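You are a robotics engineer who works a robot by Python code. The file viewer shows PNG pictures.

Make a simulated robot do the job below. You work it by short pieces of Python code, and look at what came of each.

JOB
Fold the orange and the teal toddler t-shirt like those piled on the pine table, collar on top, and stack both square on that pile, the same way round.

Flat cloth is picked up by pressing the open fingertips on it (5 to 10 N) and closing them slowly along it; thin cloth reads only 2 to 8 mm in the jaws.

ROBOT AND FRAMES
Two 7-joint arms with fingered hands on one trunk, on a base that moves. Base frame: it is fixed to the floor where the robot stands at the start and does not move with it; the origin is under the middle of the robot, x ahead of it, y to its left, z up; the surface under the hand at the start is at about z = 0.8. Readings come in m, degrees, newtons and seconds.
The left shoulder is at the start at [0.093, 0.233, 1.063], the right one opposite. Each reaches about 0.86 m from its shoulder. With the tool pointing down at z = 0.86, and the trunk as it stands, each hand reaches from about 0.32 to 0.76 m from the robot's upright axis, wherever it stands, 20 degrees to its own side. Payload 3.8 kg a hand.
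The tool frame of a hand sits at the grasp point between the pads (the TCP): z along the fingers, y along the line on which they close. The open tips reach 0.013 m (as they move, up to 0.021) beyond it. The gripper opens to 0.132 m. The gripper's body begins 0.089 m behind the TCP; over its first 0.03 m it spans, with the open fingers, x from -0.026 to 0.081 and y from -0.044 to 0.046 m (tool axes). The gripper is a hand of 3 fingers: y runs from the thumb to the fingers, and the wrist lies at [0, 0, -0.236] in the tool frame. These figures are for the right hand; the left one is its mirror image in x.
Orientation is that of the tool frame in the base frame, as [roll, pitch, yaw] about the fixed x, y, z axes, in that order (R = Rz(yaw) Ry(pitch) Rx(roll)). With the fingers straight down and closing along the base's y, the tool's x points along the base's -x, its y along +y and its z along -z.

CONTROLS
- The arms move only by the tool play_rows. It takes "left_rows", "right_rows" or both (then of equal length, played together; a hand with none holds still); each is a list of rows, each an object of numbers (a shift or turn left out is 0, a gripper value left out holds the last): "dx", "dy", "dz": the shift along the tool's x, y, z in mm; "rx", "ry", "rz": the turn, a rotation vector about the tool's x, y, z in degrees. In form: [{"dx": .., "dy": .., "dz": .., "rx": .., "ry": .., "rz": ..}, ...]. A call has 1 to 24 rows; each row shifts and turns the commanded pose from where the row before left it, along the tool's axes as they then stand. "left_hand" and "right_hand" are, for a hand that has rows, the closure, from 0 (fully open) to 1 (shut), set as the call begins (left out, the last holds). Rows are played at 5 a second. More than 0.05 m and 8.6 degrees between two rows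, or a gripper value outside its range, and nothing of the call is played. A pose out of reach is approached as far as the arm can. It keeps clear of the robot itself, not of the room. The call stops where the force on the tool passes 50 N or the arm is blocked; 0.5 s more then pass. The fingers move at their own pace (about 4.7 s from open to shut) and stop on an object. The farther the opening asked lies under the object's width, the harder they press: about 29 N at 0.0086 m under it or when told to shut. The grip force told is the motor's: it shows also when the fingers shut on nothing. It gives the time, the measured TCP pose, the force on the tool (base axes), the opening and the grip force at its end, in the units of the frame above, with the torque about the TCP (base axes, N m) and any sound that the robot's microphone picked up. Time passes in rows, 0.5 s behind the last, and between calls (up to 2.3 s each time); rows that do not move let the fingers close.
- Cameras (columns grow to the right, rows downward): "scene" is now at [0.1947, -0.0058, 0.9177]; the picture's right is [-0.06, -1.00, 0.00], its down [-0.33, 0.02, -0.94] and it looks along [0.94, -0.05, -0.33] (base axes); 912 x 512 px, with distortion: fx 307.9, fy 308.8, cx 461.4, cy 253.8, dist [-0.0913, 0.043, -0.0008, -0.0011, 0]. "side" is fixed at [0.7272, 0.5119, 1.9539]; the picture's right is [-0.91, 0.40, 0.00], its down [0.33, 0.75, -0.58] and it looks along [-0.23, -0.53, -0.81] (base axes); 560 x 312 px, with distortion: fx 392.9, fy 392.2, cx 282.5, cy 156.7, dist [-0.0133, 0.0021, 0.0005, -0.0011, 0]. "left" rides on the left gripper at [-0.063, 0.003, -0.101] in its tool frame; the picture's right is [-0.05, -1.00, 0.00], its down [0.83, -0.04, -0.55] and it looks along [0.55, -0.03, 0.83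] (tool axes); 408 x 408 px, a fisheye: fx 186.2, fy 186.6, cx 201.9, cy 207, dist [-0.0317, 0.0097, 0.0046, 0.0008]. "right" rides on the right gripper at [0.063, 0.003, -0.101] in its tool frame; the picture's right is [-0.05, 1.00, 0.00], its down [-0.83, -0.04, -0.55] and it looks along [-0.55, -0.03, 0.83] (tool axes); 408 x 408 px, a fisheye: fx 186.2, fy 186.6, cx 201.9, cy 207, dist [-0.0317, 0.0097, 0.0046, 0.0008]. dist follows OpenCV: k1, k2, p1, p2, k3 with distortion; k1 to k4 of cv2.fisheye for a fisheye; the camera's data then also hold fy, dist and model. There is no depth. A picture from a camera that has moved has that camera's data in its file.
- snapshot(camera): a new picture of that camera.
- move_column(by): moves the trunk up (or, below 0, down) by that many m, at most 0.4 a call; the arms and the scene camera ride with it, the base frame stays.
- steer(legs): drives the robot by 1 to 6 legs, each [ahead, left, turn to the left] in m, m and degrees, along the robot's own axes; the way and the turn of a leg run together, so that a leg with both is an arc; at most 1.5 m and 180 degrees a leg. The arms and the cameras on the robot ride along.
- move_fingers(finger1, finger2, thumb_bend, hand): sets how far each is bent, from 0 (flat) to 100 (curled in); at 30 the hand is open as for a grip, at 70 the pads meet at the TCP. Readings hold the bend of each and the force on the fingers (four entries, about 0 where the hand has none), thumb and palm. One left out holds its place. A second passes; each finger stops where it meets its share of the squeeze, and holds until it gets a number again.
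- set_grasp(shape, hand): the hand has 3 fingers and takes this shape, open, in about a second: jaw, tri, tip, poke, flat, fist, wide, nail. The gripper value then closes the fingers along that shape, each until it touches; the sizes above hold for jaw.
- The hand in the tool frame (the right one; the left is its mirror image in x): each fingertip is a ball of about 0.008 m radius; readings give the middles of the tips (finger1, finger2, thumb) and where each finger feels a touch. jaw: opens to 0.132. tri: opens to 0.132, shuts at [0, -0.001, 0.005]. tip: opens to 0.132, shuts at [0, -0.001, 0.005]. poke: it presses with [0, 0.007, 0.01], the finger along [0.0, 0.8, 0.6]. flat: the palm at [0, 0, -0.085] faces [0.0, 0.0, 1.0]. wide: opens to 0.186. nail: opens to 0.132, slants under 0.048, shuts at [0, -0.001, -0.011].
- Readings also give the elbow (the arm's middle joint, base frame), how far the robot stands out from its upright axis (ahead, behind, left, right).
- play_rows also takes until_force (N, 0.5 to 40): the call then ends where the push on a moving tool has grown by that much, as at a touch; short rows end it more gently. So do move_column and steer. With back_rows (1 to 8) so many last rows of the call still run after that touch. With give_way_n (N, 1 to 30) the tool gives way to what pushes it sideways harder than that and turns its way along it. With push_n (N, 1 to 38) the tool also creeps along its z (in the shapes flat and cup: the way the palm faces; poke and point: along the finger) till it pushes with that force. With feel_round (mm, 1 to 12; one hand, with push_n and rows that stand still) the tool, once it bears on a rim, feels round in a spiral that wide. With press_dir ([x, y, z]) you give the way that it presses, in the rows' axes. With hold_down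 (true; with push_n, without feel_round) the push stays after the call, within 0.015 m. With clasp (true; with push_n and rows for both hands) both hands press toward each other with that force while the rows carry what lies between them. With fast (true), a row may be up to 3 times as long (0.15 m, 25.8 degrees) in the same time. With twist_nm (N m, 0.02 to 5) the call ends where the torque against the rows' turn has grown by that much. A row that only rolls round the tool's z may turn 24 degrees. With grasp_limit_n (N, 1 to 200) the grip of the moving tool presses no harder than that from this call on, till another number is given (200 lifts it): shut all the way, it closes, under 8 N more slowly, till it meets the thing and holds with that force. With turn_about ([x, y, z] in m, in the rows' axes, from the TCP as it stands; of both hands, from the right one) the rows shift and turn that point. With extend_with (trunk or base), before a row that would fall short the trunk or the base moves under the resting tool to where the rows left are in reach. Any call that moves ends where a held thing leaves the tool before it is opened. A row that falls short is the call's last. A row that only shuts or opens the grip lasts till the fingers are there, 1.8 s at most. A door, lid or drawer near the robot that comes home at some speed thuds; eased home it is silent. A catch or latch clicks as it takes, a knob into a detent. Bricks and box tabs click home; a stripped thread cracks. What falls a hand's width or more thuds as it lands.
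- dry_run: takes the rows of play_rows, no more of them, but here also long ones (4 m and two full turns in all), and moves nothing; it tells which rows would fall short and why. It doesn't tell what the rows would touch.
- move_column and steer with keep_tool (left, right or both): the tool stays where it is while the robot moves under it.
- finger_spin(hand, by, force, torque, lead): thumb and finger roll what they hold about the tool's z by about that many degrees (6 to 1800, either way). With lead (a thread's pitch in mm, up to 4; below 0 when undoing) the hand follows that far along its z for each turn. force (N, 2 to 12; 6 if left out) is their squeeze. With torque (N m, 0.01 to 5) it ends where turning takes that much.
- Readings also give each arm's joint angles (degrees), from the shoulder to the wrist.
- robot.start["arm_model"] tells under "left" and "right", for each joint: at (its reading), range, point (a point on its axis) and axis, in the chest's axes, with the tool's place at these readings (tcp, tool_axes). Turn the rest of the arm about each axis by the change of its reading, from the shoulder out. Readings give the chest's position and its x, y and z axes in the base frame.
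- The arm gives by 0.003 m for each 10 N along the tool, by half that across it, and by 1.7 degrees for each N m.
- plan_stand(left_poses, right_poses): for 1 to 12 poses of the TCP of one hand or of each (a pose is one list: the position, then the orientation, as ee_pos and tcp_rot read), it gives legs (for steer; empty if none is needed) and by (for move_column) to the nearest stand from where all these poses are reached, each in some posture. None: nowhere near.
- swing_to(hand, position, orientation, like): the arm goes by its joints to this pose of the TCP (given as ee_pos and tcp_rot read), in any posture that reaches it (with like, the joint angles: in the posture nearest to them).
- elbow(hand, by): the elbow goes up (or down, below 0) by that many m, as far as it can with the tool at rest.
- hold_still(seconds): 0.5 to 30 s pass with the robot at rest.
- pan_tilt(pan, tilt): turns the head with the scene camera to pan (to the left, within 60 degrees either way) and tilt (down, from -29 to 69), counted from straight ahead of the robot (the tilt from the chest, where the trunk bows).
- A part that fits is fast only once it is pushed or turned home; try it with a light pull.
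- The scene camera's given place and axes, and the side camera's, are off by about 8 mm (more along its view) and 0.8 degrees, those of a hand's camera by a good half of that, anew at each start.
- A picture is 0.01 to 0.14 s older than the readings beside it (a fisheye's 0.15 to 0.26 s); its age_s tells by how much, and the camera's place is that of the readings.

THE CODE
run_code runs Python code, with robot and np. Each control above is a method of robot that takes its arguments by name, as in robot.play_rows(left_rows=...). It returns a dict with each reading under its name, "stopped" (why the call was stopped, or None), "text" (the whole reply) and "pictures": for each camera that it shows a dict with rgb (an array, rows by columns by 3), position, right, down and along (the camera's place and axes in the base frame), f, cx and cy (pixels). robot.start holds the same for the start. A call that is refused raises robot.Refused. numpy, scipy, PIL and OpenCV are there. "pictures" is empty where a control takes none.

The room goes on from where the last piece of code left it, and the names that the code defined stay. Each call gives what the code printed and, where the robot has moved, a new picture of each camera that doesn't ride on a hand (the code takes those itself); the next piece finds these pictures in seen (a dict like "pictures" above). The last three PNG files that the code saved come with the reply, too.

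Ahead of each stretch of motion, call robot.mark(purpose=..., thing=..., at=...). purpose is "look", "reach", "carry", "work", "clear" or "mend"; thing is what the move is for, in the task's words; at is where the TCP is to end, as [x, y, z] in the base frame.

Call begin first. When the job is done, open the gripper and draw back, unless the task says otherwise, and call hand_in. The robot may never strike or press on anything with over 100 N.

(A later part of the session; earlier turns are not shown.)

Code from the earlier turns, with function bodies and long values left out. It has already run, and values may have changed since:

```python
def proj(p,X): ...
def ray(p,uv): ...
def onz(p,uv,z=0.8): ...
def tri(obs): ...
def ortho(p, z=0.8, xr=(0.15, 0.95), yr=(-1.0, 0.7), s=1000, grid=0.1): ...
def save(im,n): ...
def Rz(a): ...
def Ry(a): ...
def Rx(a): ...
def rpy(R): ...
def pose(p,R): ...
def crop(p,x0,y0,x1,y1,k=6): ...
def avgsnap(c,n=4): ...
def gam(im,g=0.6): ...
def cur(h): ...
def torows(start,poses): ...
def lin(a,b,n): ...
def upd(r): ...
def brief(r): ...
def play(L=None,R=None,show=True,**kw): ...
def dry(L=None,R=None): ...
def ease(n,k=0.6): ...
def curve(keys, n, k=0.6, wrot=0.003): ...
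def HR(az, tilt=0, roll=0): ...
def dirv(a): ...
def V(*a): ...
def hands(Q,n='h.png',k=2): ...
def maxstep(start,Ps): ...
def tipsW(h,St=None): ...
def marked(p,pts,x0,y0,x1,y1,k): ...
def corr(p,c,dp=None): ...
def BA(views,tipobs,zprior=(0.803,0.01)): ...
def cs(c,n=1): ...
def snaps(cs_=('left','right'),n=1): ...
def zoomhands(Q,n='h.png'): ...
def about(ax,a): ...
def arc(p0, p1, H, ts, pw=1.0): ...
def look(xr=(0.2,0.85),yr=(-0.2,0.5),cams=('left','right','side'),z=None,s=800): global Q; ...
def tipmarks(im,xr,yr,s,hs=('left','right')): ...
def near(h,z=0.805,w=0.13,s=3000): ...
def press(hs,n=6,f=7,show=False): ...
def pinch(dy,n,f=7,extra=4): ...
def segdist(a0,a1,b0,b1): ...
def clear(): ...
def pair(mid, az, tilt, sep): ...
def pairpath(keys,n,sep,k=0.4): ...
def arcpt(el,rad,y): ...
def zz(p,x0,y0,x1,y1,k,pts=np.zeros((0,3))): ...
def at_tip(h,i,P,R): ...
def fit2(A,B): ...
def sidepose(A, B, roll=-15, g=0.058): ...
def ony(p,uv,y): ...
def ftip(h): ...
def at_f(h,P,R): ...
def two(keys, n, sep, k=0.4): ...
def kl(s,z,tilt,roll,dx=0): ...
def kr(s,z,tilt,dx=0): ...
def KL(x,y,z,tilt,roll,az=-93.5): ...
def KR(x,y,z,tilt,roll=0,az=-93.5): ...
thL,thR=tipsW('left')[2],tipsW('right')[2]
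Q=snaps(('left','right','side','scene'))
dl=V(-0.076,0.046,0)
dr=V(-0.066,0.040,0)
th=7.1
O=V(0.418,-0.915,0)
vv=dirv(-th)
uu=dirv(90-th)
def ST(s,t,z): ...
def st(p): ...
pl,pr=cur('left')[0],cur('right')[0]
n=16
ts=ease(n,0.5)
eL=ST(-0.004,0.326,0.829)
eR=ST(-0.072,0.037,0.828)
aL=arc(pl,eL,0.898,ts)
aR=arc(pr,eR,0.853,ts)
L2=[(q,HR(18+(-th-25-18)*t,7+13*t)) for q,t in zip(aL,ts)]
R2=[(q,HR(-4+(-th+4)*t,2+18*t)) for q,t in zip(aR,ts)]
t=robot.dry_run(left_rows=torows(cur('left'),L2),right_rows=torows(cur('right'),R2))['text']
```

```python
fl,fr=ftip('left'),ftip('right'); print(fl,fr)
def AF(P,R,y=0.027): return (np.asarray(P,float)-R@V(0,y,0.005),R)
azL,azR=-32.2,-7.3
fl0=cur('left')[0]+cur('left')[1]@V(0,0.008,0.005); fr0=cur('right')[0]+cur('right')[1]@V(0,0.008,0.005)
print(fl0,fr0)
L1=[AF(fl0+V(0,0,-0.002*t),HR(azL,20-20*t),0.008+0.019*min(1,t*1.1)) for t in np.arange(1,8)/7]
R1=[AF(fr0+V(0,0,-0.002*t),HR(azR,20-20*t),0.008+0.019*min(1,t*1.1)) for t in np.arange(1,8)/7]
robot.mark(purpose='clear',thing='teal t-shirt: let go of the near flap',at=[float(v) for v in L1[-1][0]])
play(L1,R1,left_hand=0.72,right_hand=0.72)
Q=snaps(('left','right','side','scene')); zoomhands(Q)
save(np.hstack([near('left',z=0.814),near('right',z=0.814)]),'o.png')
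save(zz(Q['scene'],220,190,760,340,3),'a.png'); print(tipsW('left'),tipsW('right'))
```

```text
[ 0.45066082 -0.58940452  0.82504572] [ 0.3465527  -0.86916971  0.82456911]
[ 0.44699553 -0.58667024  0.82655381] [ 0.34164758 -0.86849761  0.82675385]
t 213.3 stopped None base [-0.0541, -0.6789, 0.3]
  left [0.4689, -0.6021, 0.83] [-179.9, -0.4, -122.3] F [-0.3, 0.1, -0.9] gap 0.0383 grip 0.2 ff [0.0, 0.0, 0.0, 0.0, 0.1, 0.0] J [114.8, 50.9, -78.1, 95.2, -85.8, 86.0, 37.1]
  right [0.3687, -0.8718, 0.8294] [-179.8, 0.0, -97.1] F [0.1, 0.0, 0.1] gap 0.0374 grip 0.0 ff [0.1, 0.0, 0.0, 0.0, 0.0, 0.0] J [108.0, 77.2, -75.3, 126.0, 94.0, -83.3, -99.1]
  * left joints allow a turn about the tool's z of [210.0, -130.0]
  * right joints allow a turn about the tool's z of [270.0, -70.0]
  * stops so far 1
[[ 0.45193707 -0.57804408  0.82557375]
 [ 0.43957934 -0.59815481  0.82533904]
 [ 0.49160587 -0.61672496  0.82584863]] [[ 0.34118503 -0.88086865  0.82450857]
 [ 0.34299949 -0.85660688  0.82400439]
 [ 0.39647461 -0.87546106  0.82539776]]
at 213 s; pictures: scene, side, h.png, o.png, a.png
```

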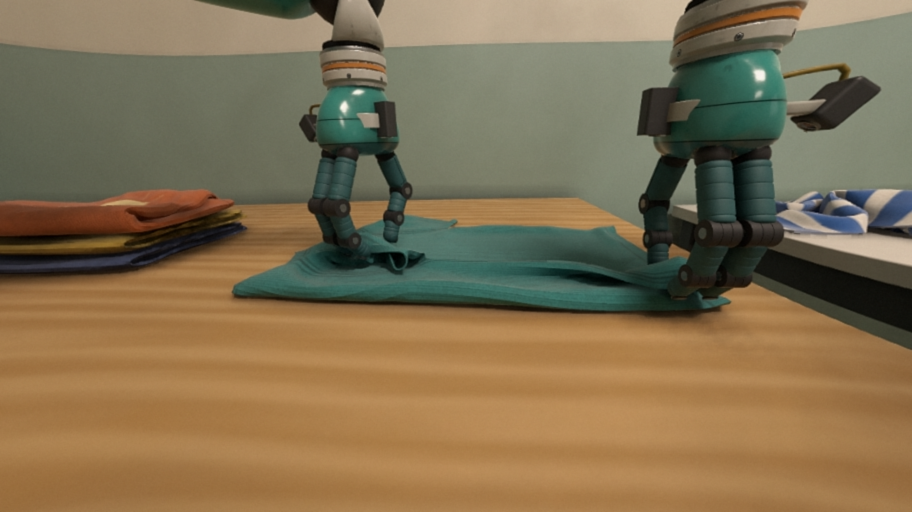

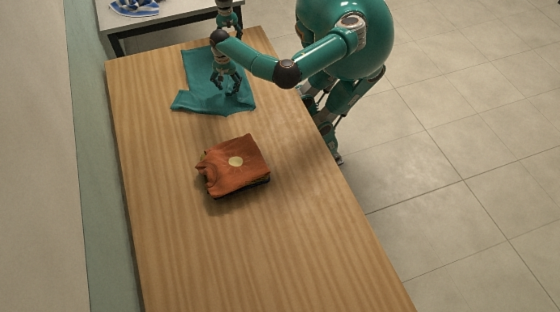

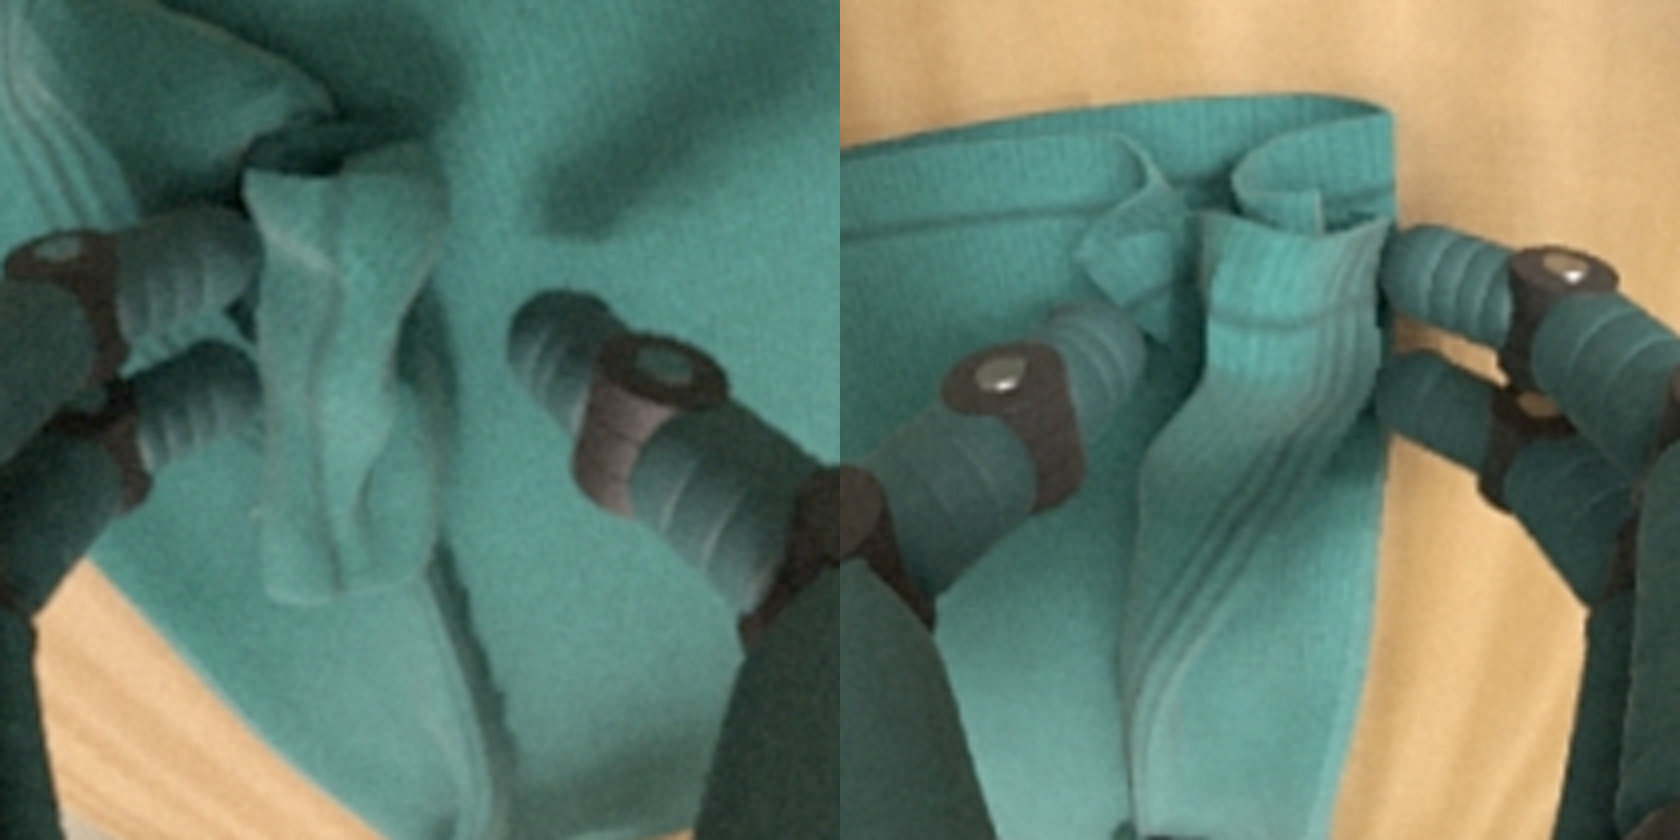

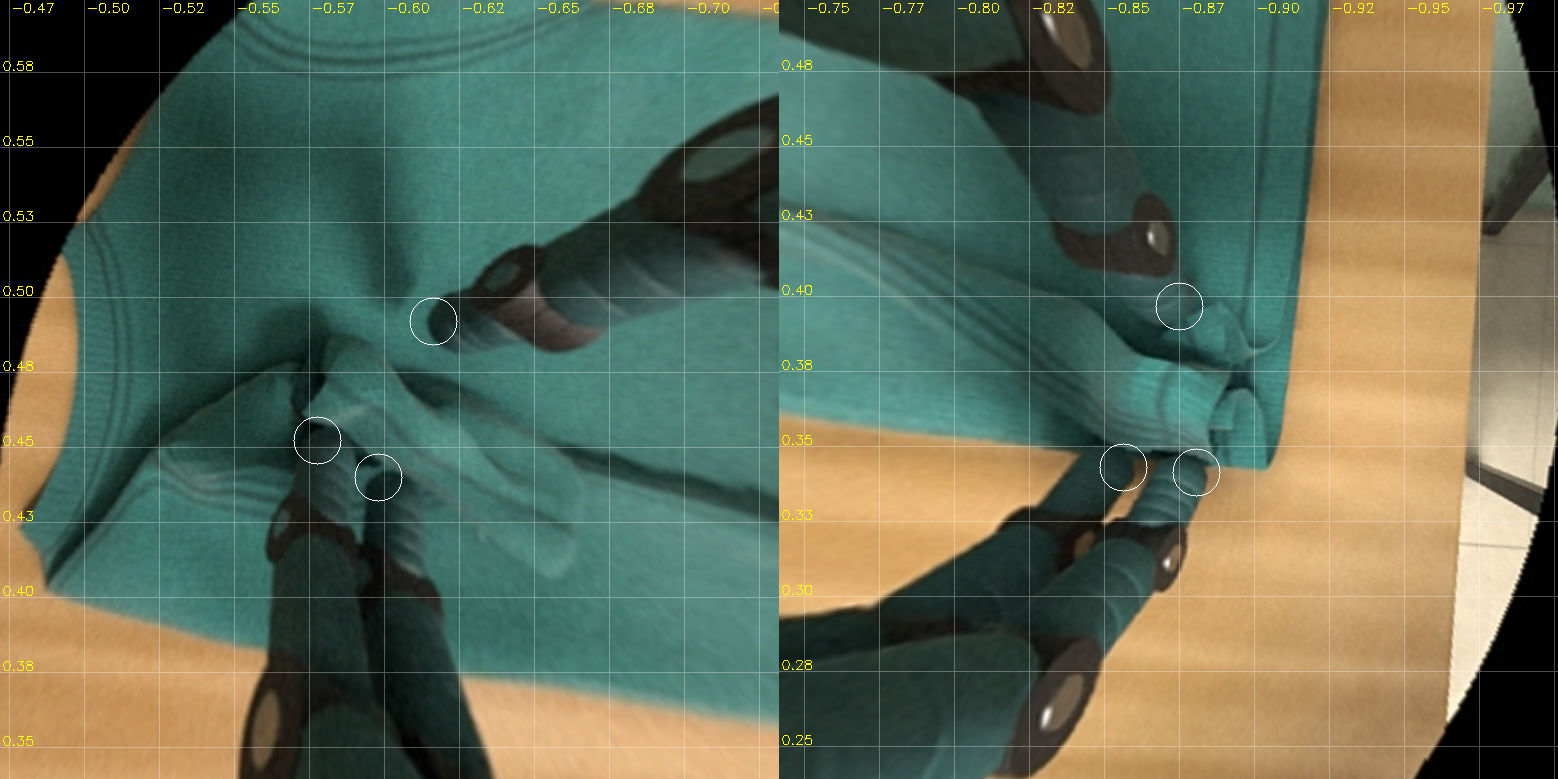

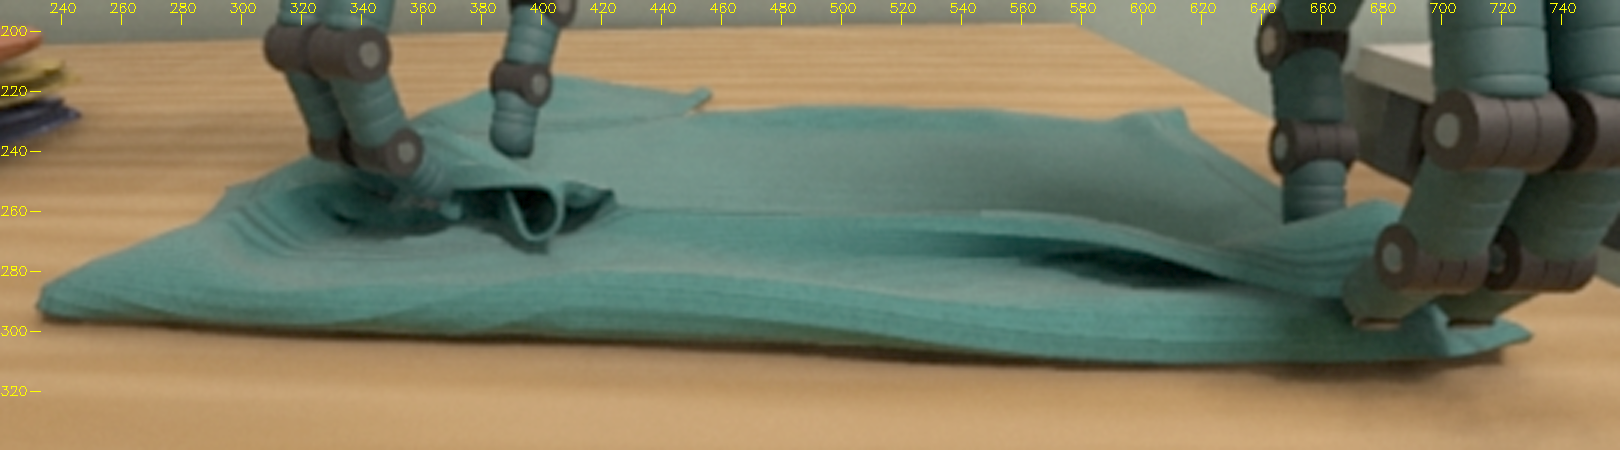

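```python
fl,fr=ftip('left'),ftip('right')
dL=dirv(-30); dR=dirv(-11)
def fk(h,f0,d,s,z,az,tilt): return at_f(h,V(f0[0],f0[1],z)+d*s,HR(az,tilt))
L2=curve([cur('left'),fk('left',fl,dL,0.02,0.8235,-32,-4),fk('left',fl,dL,0.05,0.8225,-32,-8),fk('left',fl,dL,0.075,0.8225,-32,-10),fk('left',fl,dL,0.088,0.84,-32,-12),fk('left',fl,dL,0.095,0.885,-32,-10)],14,0.3)
R2=curve([cur('right'),fk('right',fr,dR,0.02,0.8245,-7,-4),fk('right',fr,dR,0.05,0.8235,-7,-8),fk('right',fr,dR,0.075,0.8235,-7,-10),fk('right',fr,dR,0.088,0.84,-7,-12),fk('right',fr,dR,0.10,0.885,-7,-10)],14,0.3)
t=robot.dry_run(left_rows=torows(cur('left'),L2),right_rows=torows(cur('right'),R2))['text']; print(t[:300])
if 'every row is in reach' in t:
    robot.mark(purpose='work',thing='teal t-shirt: smooth the near flap',at=[float(v) for v in L2[-1][0]])
    play(L2,R2)
    look((0.28,0.78),(-0.98,-0.42),cams=('left','right'),s=1400,z=0.808)
    save(np.hstack([ortho(Q[c],z=0.808,xr=(0.28,0.78),yr=(-0.98,-0.42),s=1400,grid=0.05) for c in ('side','scene')]),'a.png')
```

```text
every row is in reach
left fingertips at the last pose, as now bent (base frame): [[0.536, -0.625, 0.884], [0.523, -0.645, 0.884], [0.574, -0.663, 0.895]]
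right fingertips at the last pose, as now bent (base frame): [[0.439, -0.899, 0.885], [0.442, -0.875, 0.885], [0.494, -0.894, 0.896]]
t 216.6 stopped None base [-0.0542, -0.6789, 0.3]
  left [0.5502, -0.6487, 0.8945] [-170.1, 0.3, -121.8] F [-0.4, -0.2, -0.7] gap 0.0383 grip 0.0 ff [0.1, 0.1, 0.0, 0.0, 0.0, 0.0] J [120.6, 43.3, -74.7, 78.2, -88.4, 85.2, 30.0]
  right [0.465, -0.8906, 0.895] [-169.9, -0.1, -97.0] F [0.0, 0.1, -0.1] gap 0.0374 grip 0.1 ff [0.0, 0.1, 0.1, 0.1, 0.0, 0.0] J [114.2, 76.0, -72.7, 112.3, 91.6, -87.2, -109.9]
  * left joints allow a turn about the tool's z of [200.0, -140.0]
  * right joints allow a turn about the tool's z of [280.0, -60.0]
  * stops so far 1
at 217 s; pictures: scene, side, h.png, o.png, a.png
```

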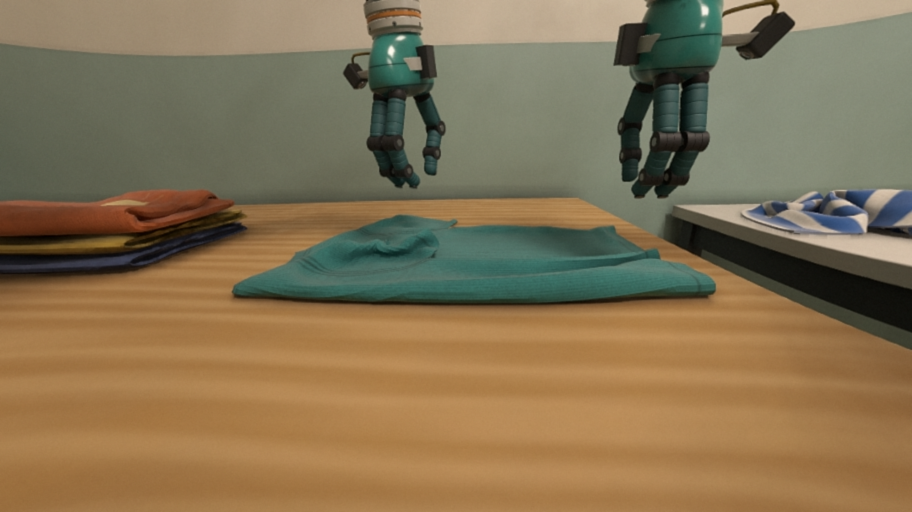

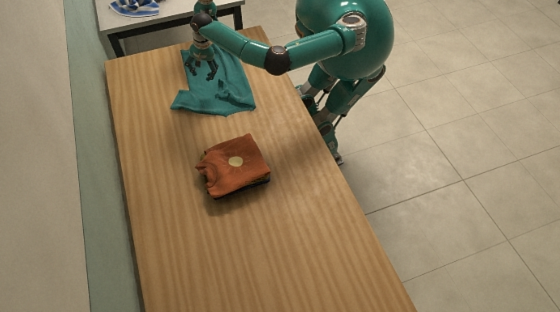

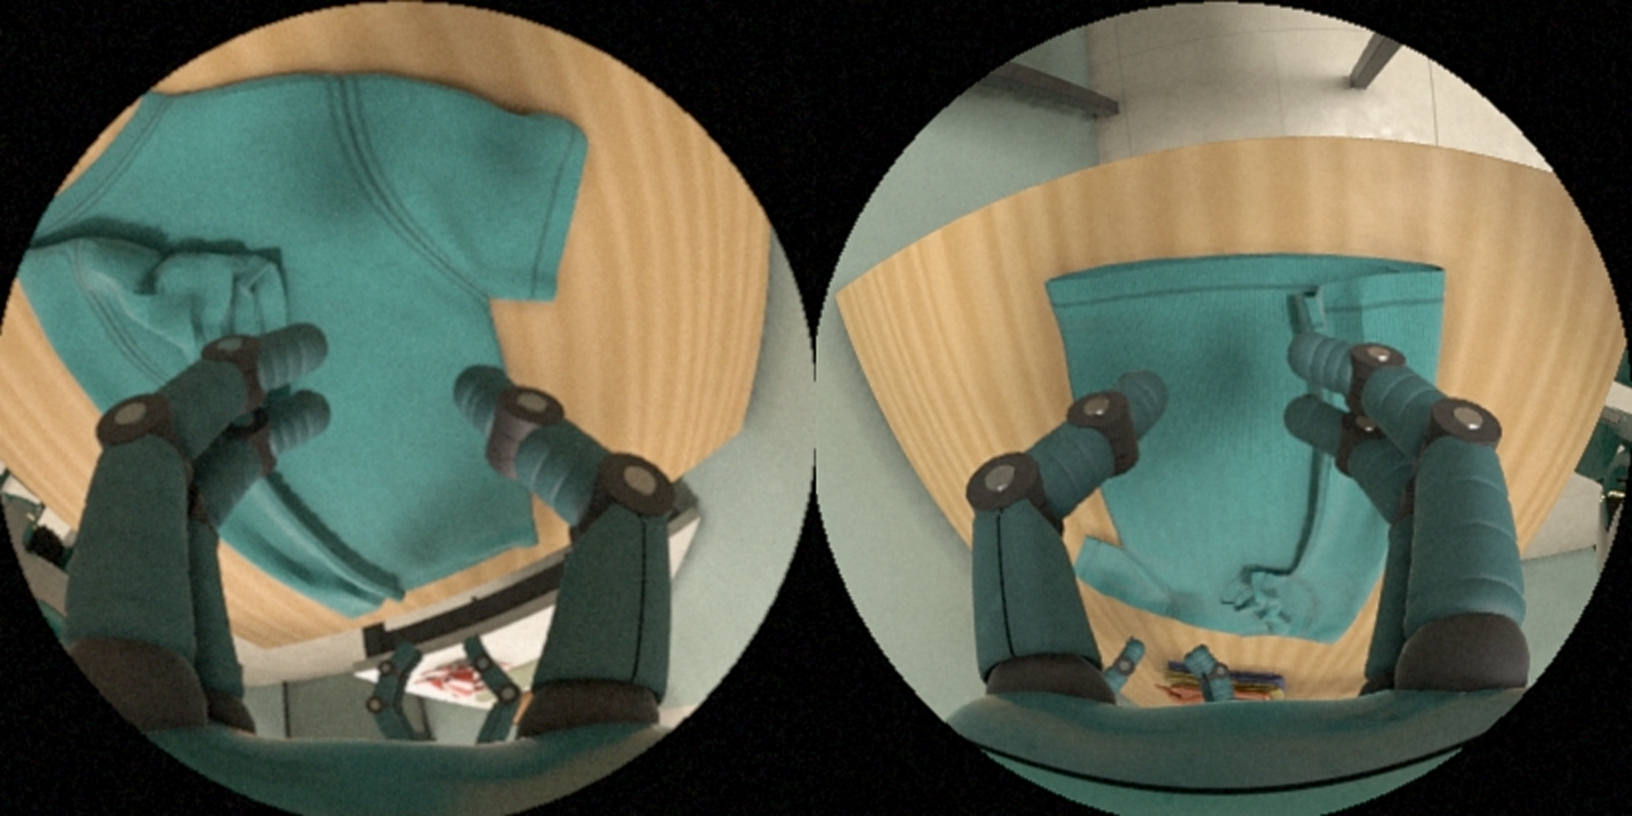

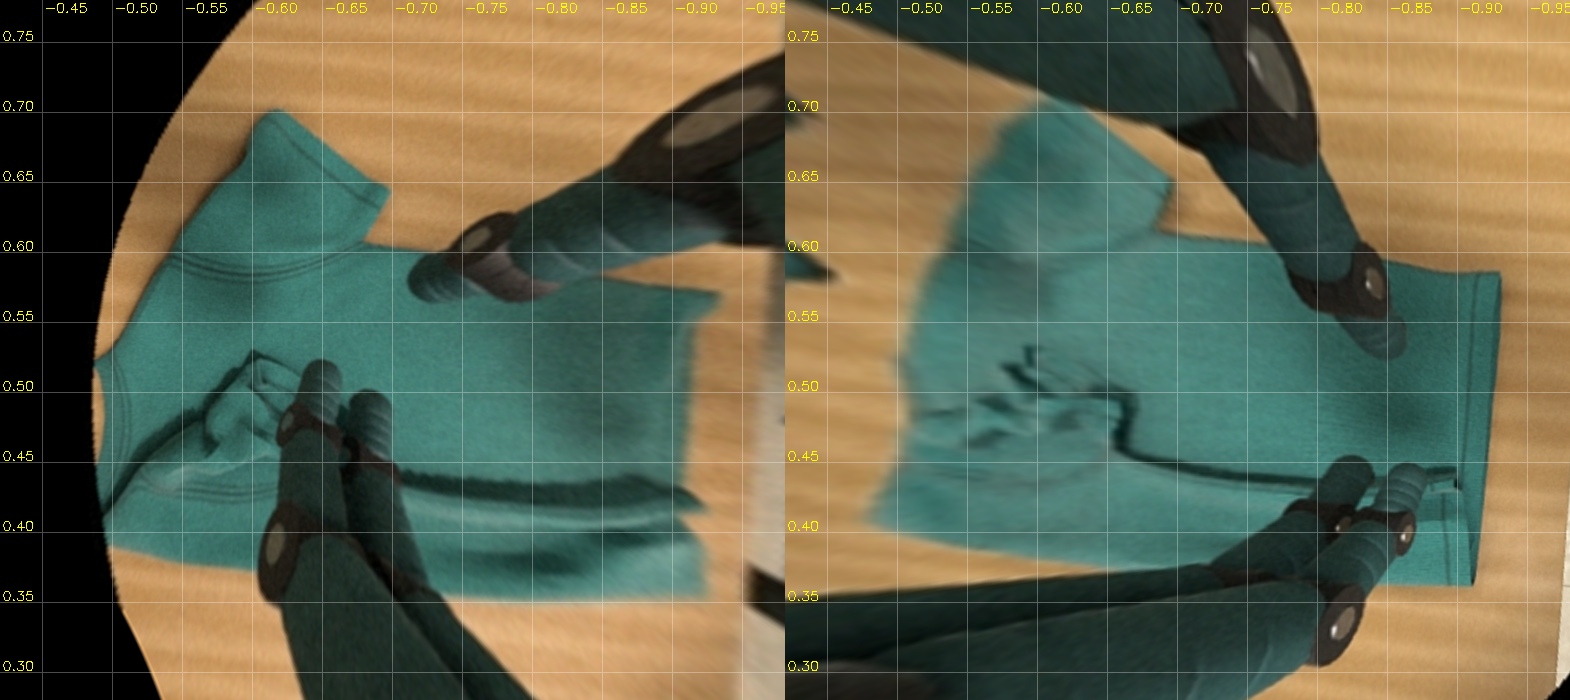

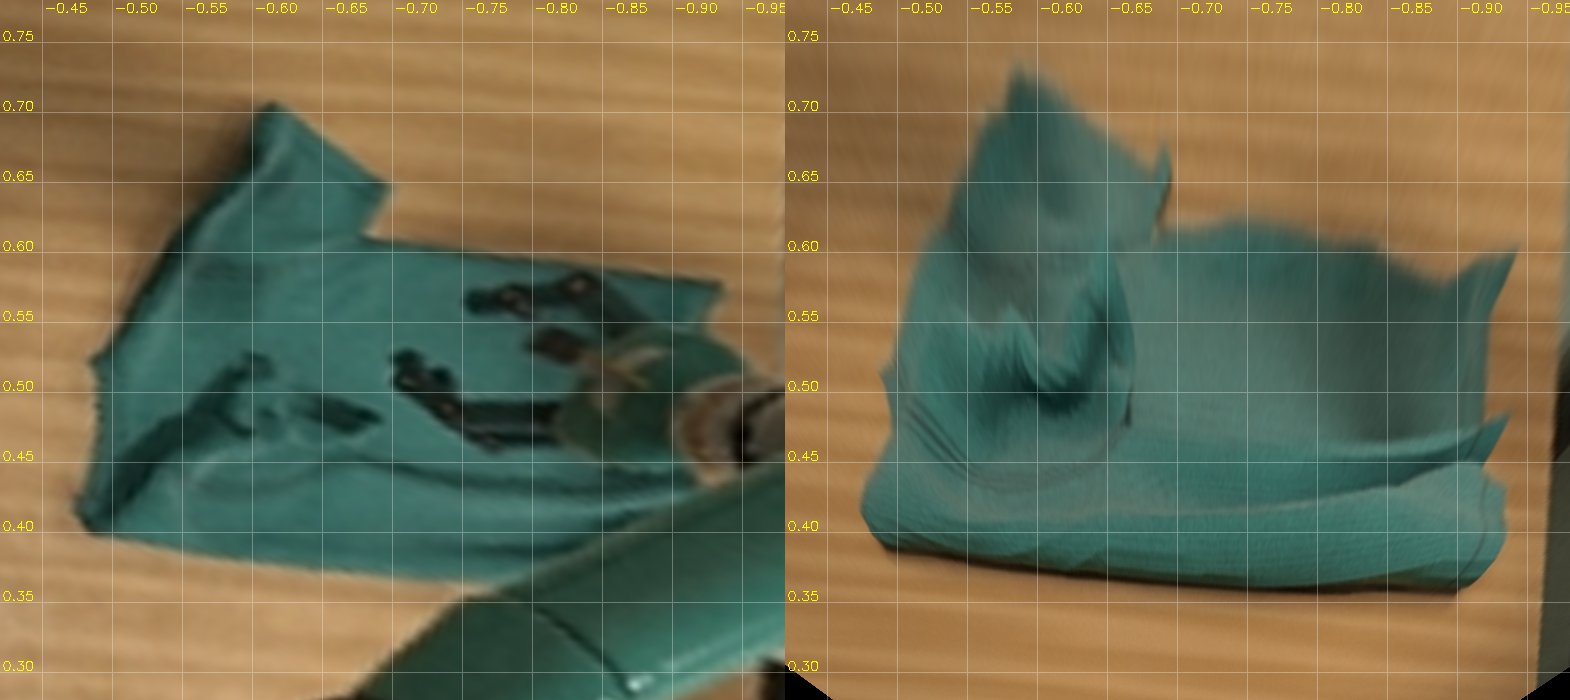

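```python
robot.mark(purpose='reach',thing='teal t-shirt: far sleeve and far hem corner',at=[0.667,-0.637,0.83])
r=upd(robot.steer(legs=[[0.074,0.024,0]])); brief(r)
L2=curve([cur('left'),(V(0.660,-0.634,0.86),HR(-35,-2)),(V(0.666,-0.636,0.83),HR(-35))],7,0.5)
R2=curve([cur('right'),(V(0.560,-0.893,0.86),HR(-7,-2)),(V(0.565,-0.899,0.83),HR(-7))],7,0.5)
t=robot.dry_run(left_rows=torows(cur('left'),L2),right_rows=torows(cur('right'),R2))['text']; print(t[:300])
if 'every row is in reach' in t:
    play(L2,R2,left_hand=0.64,right_hand=0.64)
    Q=snaps(('left','right','side','scene')); hands(Q)
    save(np.hstack([near('left',z=0.807),near('right',z=0.807)]),'o.png')
    save(ortho(Q['side'],z=0.808,xr=(0.28,0.78),yr=(-0.98,-0.42),s=1600,grid=0.05),'a.png')
```

```text
t 218.0 stopped None base [0.0174, -0.6541, 0.3]
  left [0.6254, -0.6238, 0.8937] [-170.1, 0.3, -121.8] F [0.1, -0.2, -0.9] gap 0.0383 grip 0.0 ff [0.1, 0.0, 0.0, 0.0, 0.0, 0.0] J [120.6, 43.3, -74.7, 78.3, -88.5, 85.2, 30.0]
  right [0.5403, -0.8659, 0.8947] [-169.9, -0.1, -97.0] F [0.1, 0.2, -0.3] gap 0.0374 grip 0.1 ff [0.1, 0.1, 0.1, 0.1, 0.1, 0.0] J [114.2, 76.0, -72.7, 112.3, 91.5, -87.2, -109.8]
  * stops so far 1
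every row is in reach
left fingertips at the last pose, as now bent (base frame): [[0.65, -0.611, 0.826], [0.637, -0.631, 0.826], [0.688, -0.652, 0.827]]
right fingertips at the last pose, as now bent (base frame): [[0.536, -0.908, 0.825], [0.539, -0.884, 0.825], [0.592, -0.903, 0.826]]
t 219.8 stopped None base [0.0177, -0.654, 0.3]
  left [0.6664, -0.6364, 0.8303] [-179.9, 0.1, -125.0] F [-0.1, 0.0, -0.5] gap 0.0484 grip 0.1 ff [0.1, 0.0, 0.0, 0.1, 0.1, 0.0] J [119.1, 25.5, -78.0, 44.2, -86.8, 89.0, 9.2]
  right [0.5647, -0.8993, 0.8297] [-179.9, 0.2, -96.9] F [0.0, 0.1, 0.2] gap 0.047 grip 0.0 ff [0.1, 0.0, 0.2, 0.0, 0.0, 0.1] J [106.8, 72.5, -74.5, 97.5, 94.8, -85.6, -123.5]
  * left joints allow a turn about the tool's z of [180.0, -160.0]
  * right joints allow a turn about the tool's z of [290.0, -40.0]
  * stops so far 1
at 220 s; pictures: scene, side, h.png, o.png, a.png
```

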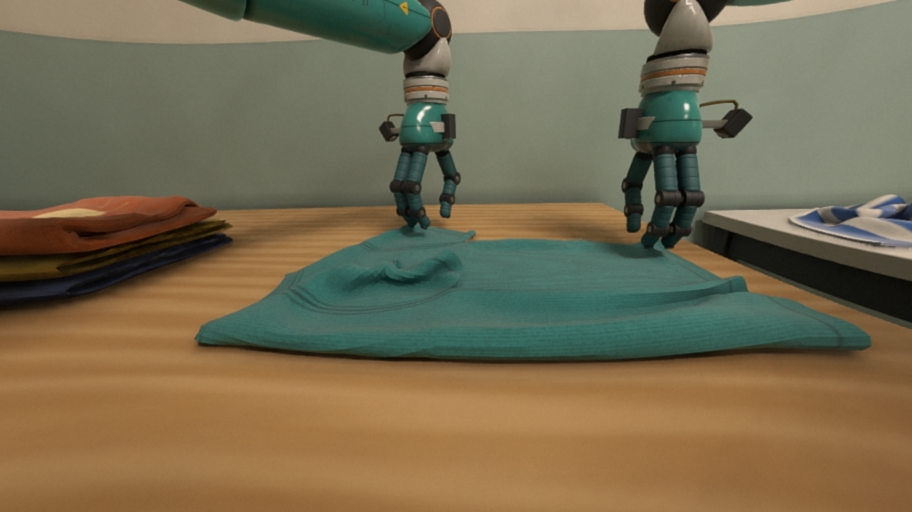

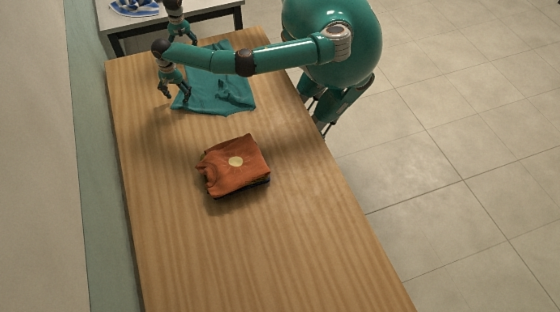

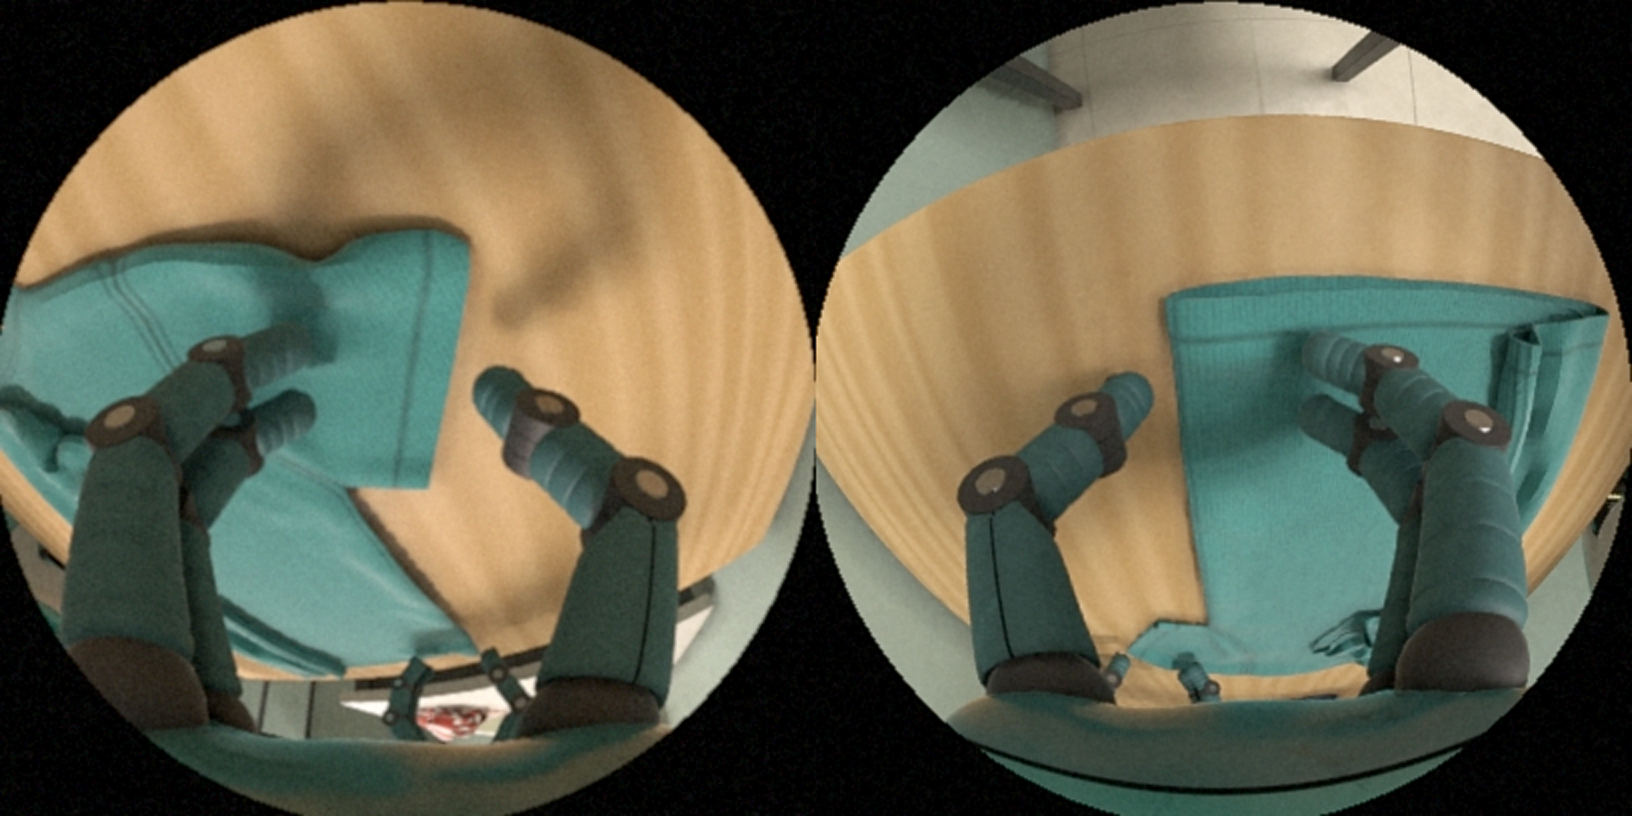

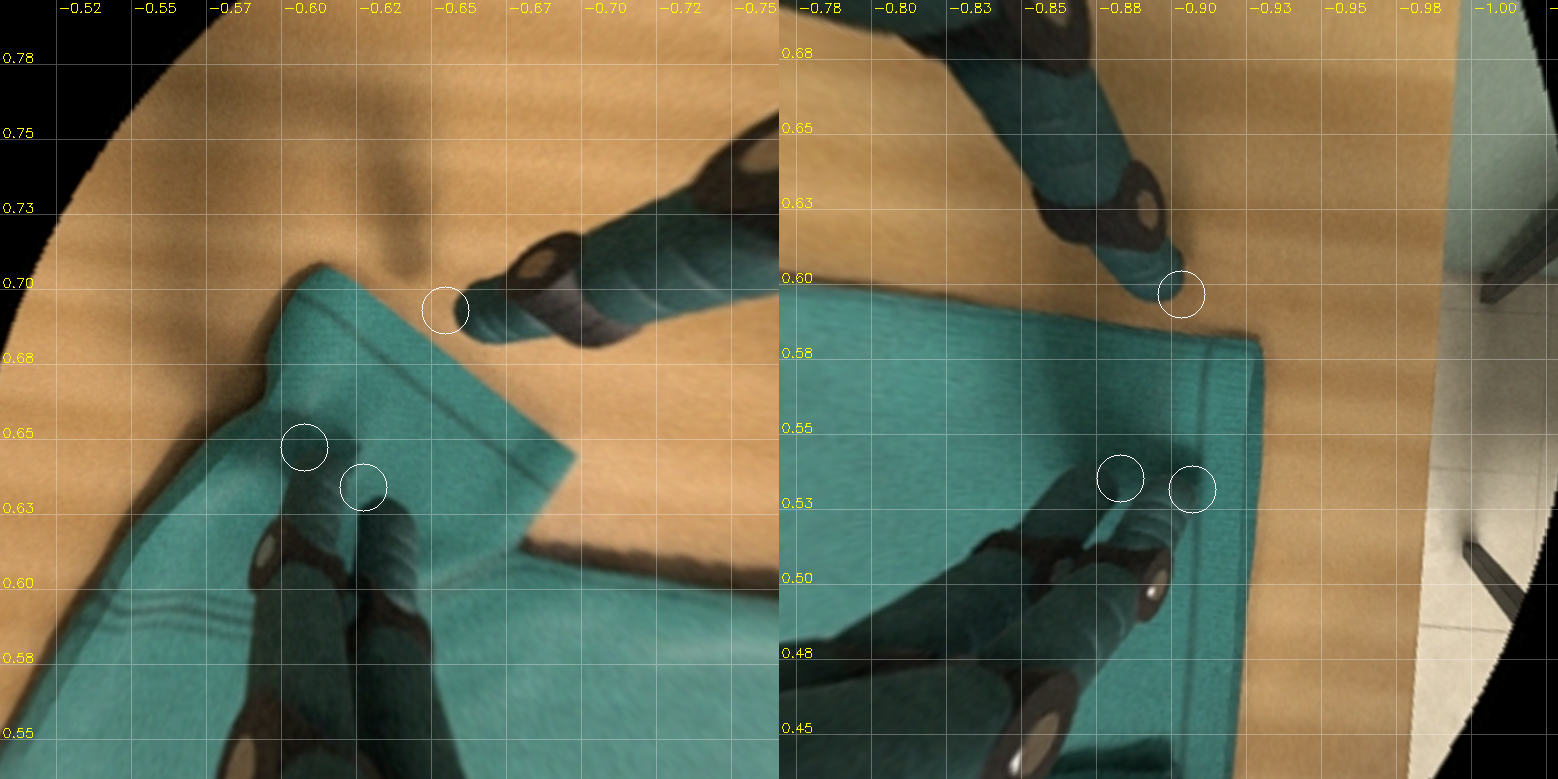

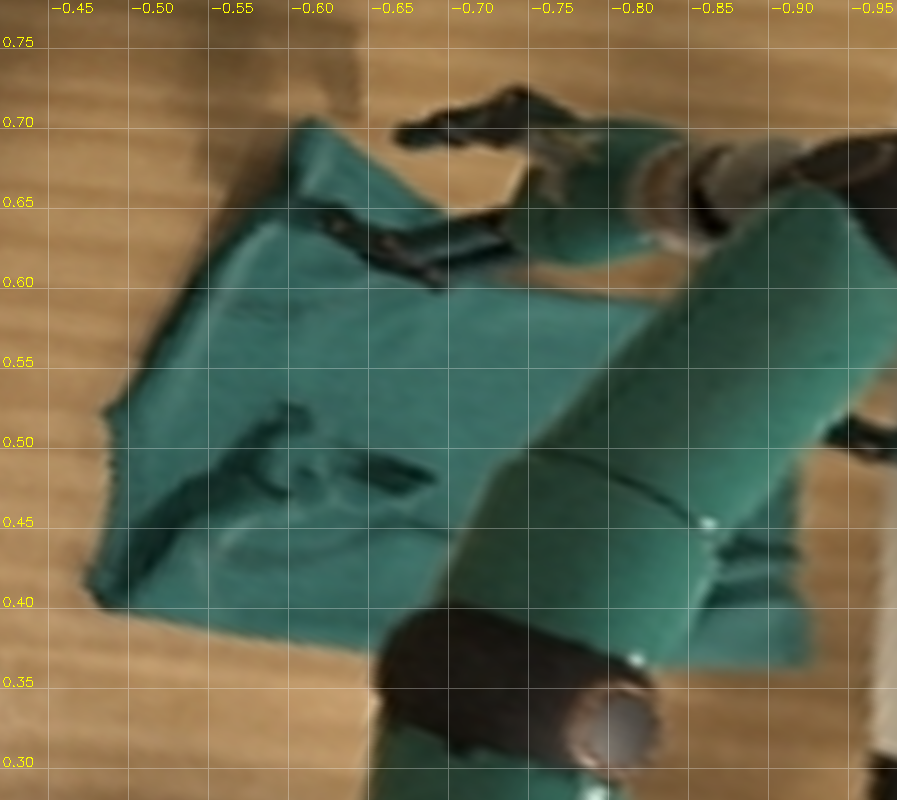

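```python
L2=lin(cur('left'),(V(0.667,-0.638,0.8195),HR(-36)),3)
R2=lin(cur('right'),(V(0.570,-0.899,0.8215),HR(-7.5)),3)
robot.mark(purpose='reach',thing='teal t-shirt: pinch far sleeve and far hem corner',at=[0.649,-0.625,0.813])
play(L2,R2,show=False)
press(('left','right'),5)
fL,fR=ftip('left'),ftip('right')
pinch({'left':22,'right':22},8)
Q=snaps(('left','right','side','scene')); zoomhands(Q)
save(np.hstack([near('left',z=0.807),near('right',z=0.807)]),'o.png')
print(fL,fR,st(fL),st(fR))
```

```text
t 225.2 stopped None base [0.0177, -0.654, 0.3]
  left [0.6479, -0.6247, 0.8133] [-179.9, 0.1, -126.1] F [-0.6, 0.5, 5.7] gap 0.0 grip 28.7 ff [0.0, 0.0, 0.0, 0.0, 0.0, 0.1] J [116.5, 30.7, -78.4, 55.4, -87.6, 87.2, 13.6]
  right [0.5479, -0.8955, 0.8164] [-179.8, -0.1, -97.5] F [0.0, 0.4, 5.8] gap 0.0 grip 28.8 ff [0.0, 0.1, 0.0, 0.1, 0.0, 0.0] J [104.8, 73.4, -74.4, 101.7, 93.2, -84.3, -119.9]
  * left_mean force [-0.95, 0.56, 7.14]
  * right_mean force [-0.51, 0.13, 6.4]
  * left joints allow a turn about the tool's z of [180.0, -160.0]
  * right joints allow a turn about the tool's z of [290.0, -50.0]
  * stops so far 1
[ 0.64145967 -0.61918275  0.80910792] [ 0.53917273 -0.89432874  0.81170988] [0.1852 0.3212] [0.1177 0.0355]
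at 225 s; pictures: scene, side, h.png, o.png
```

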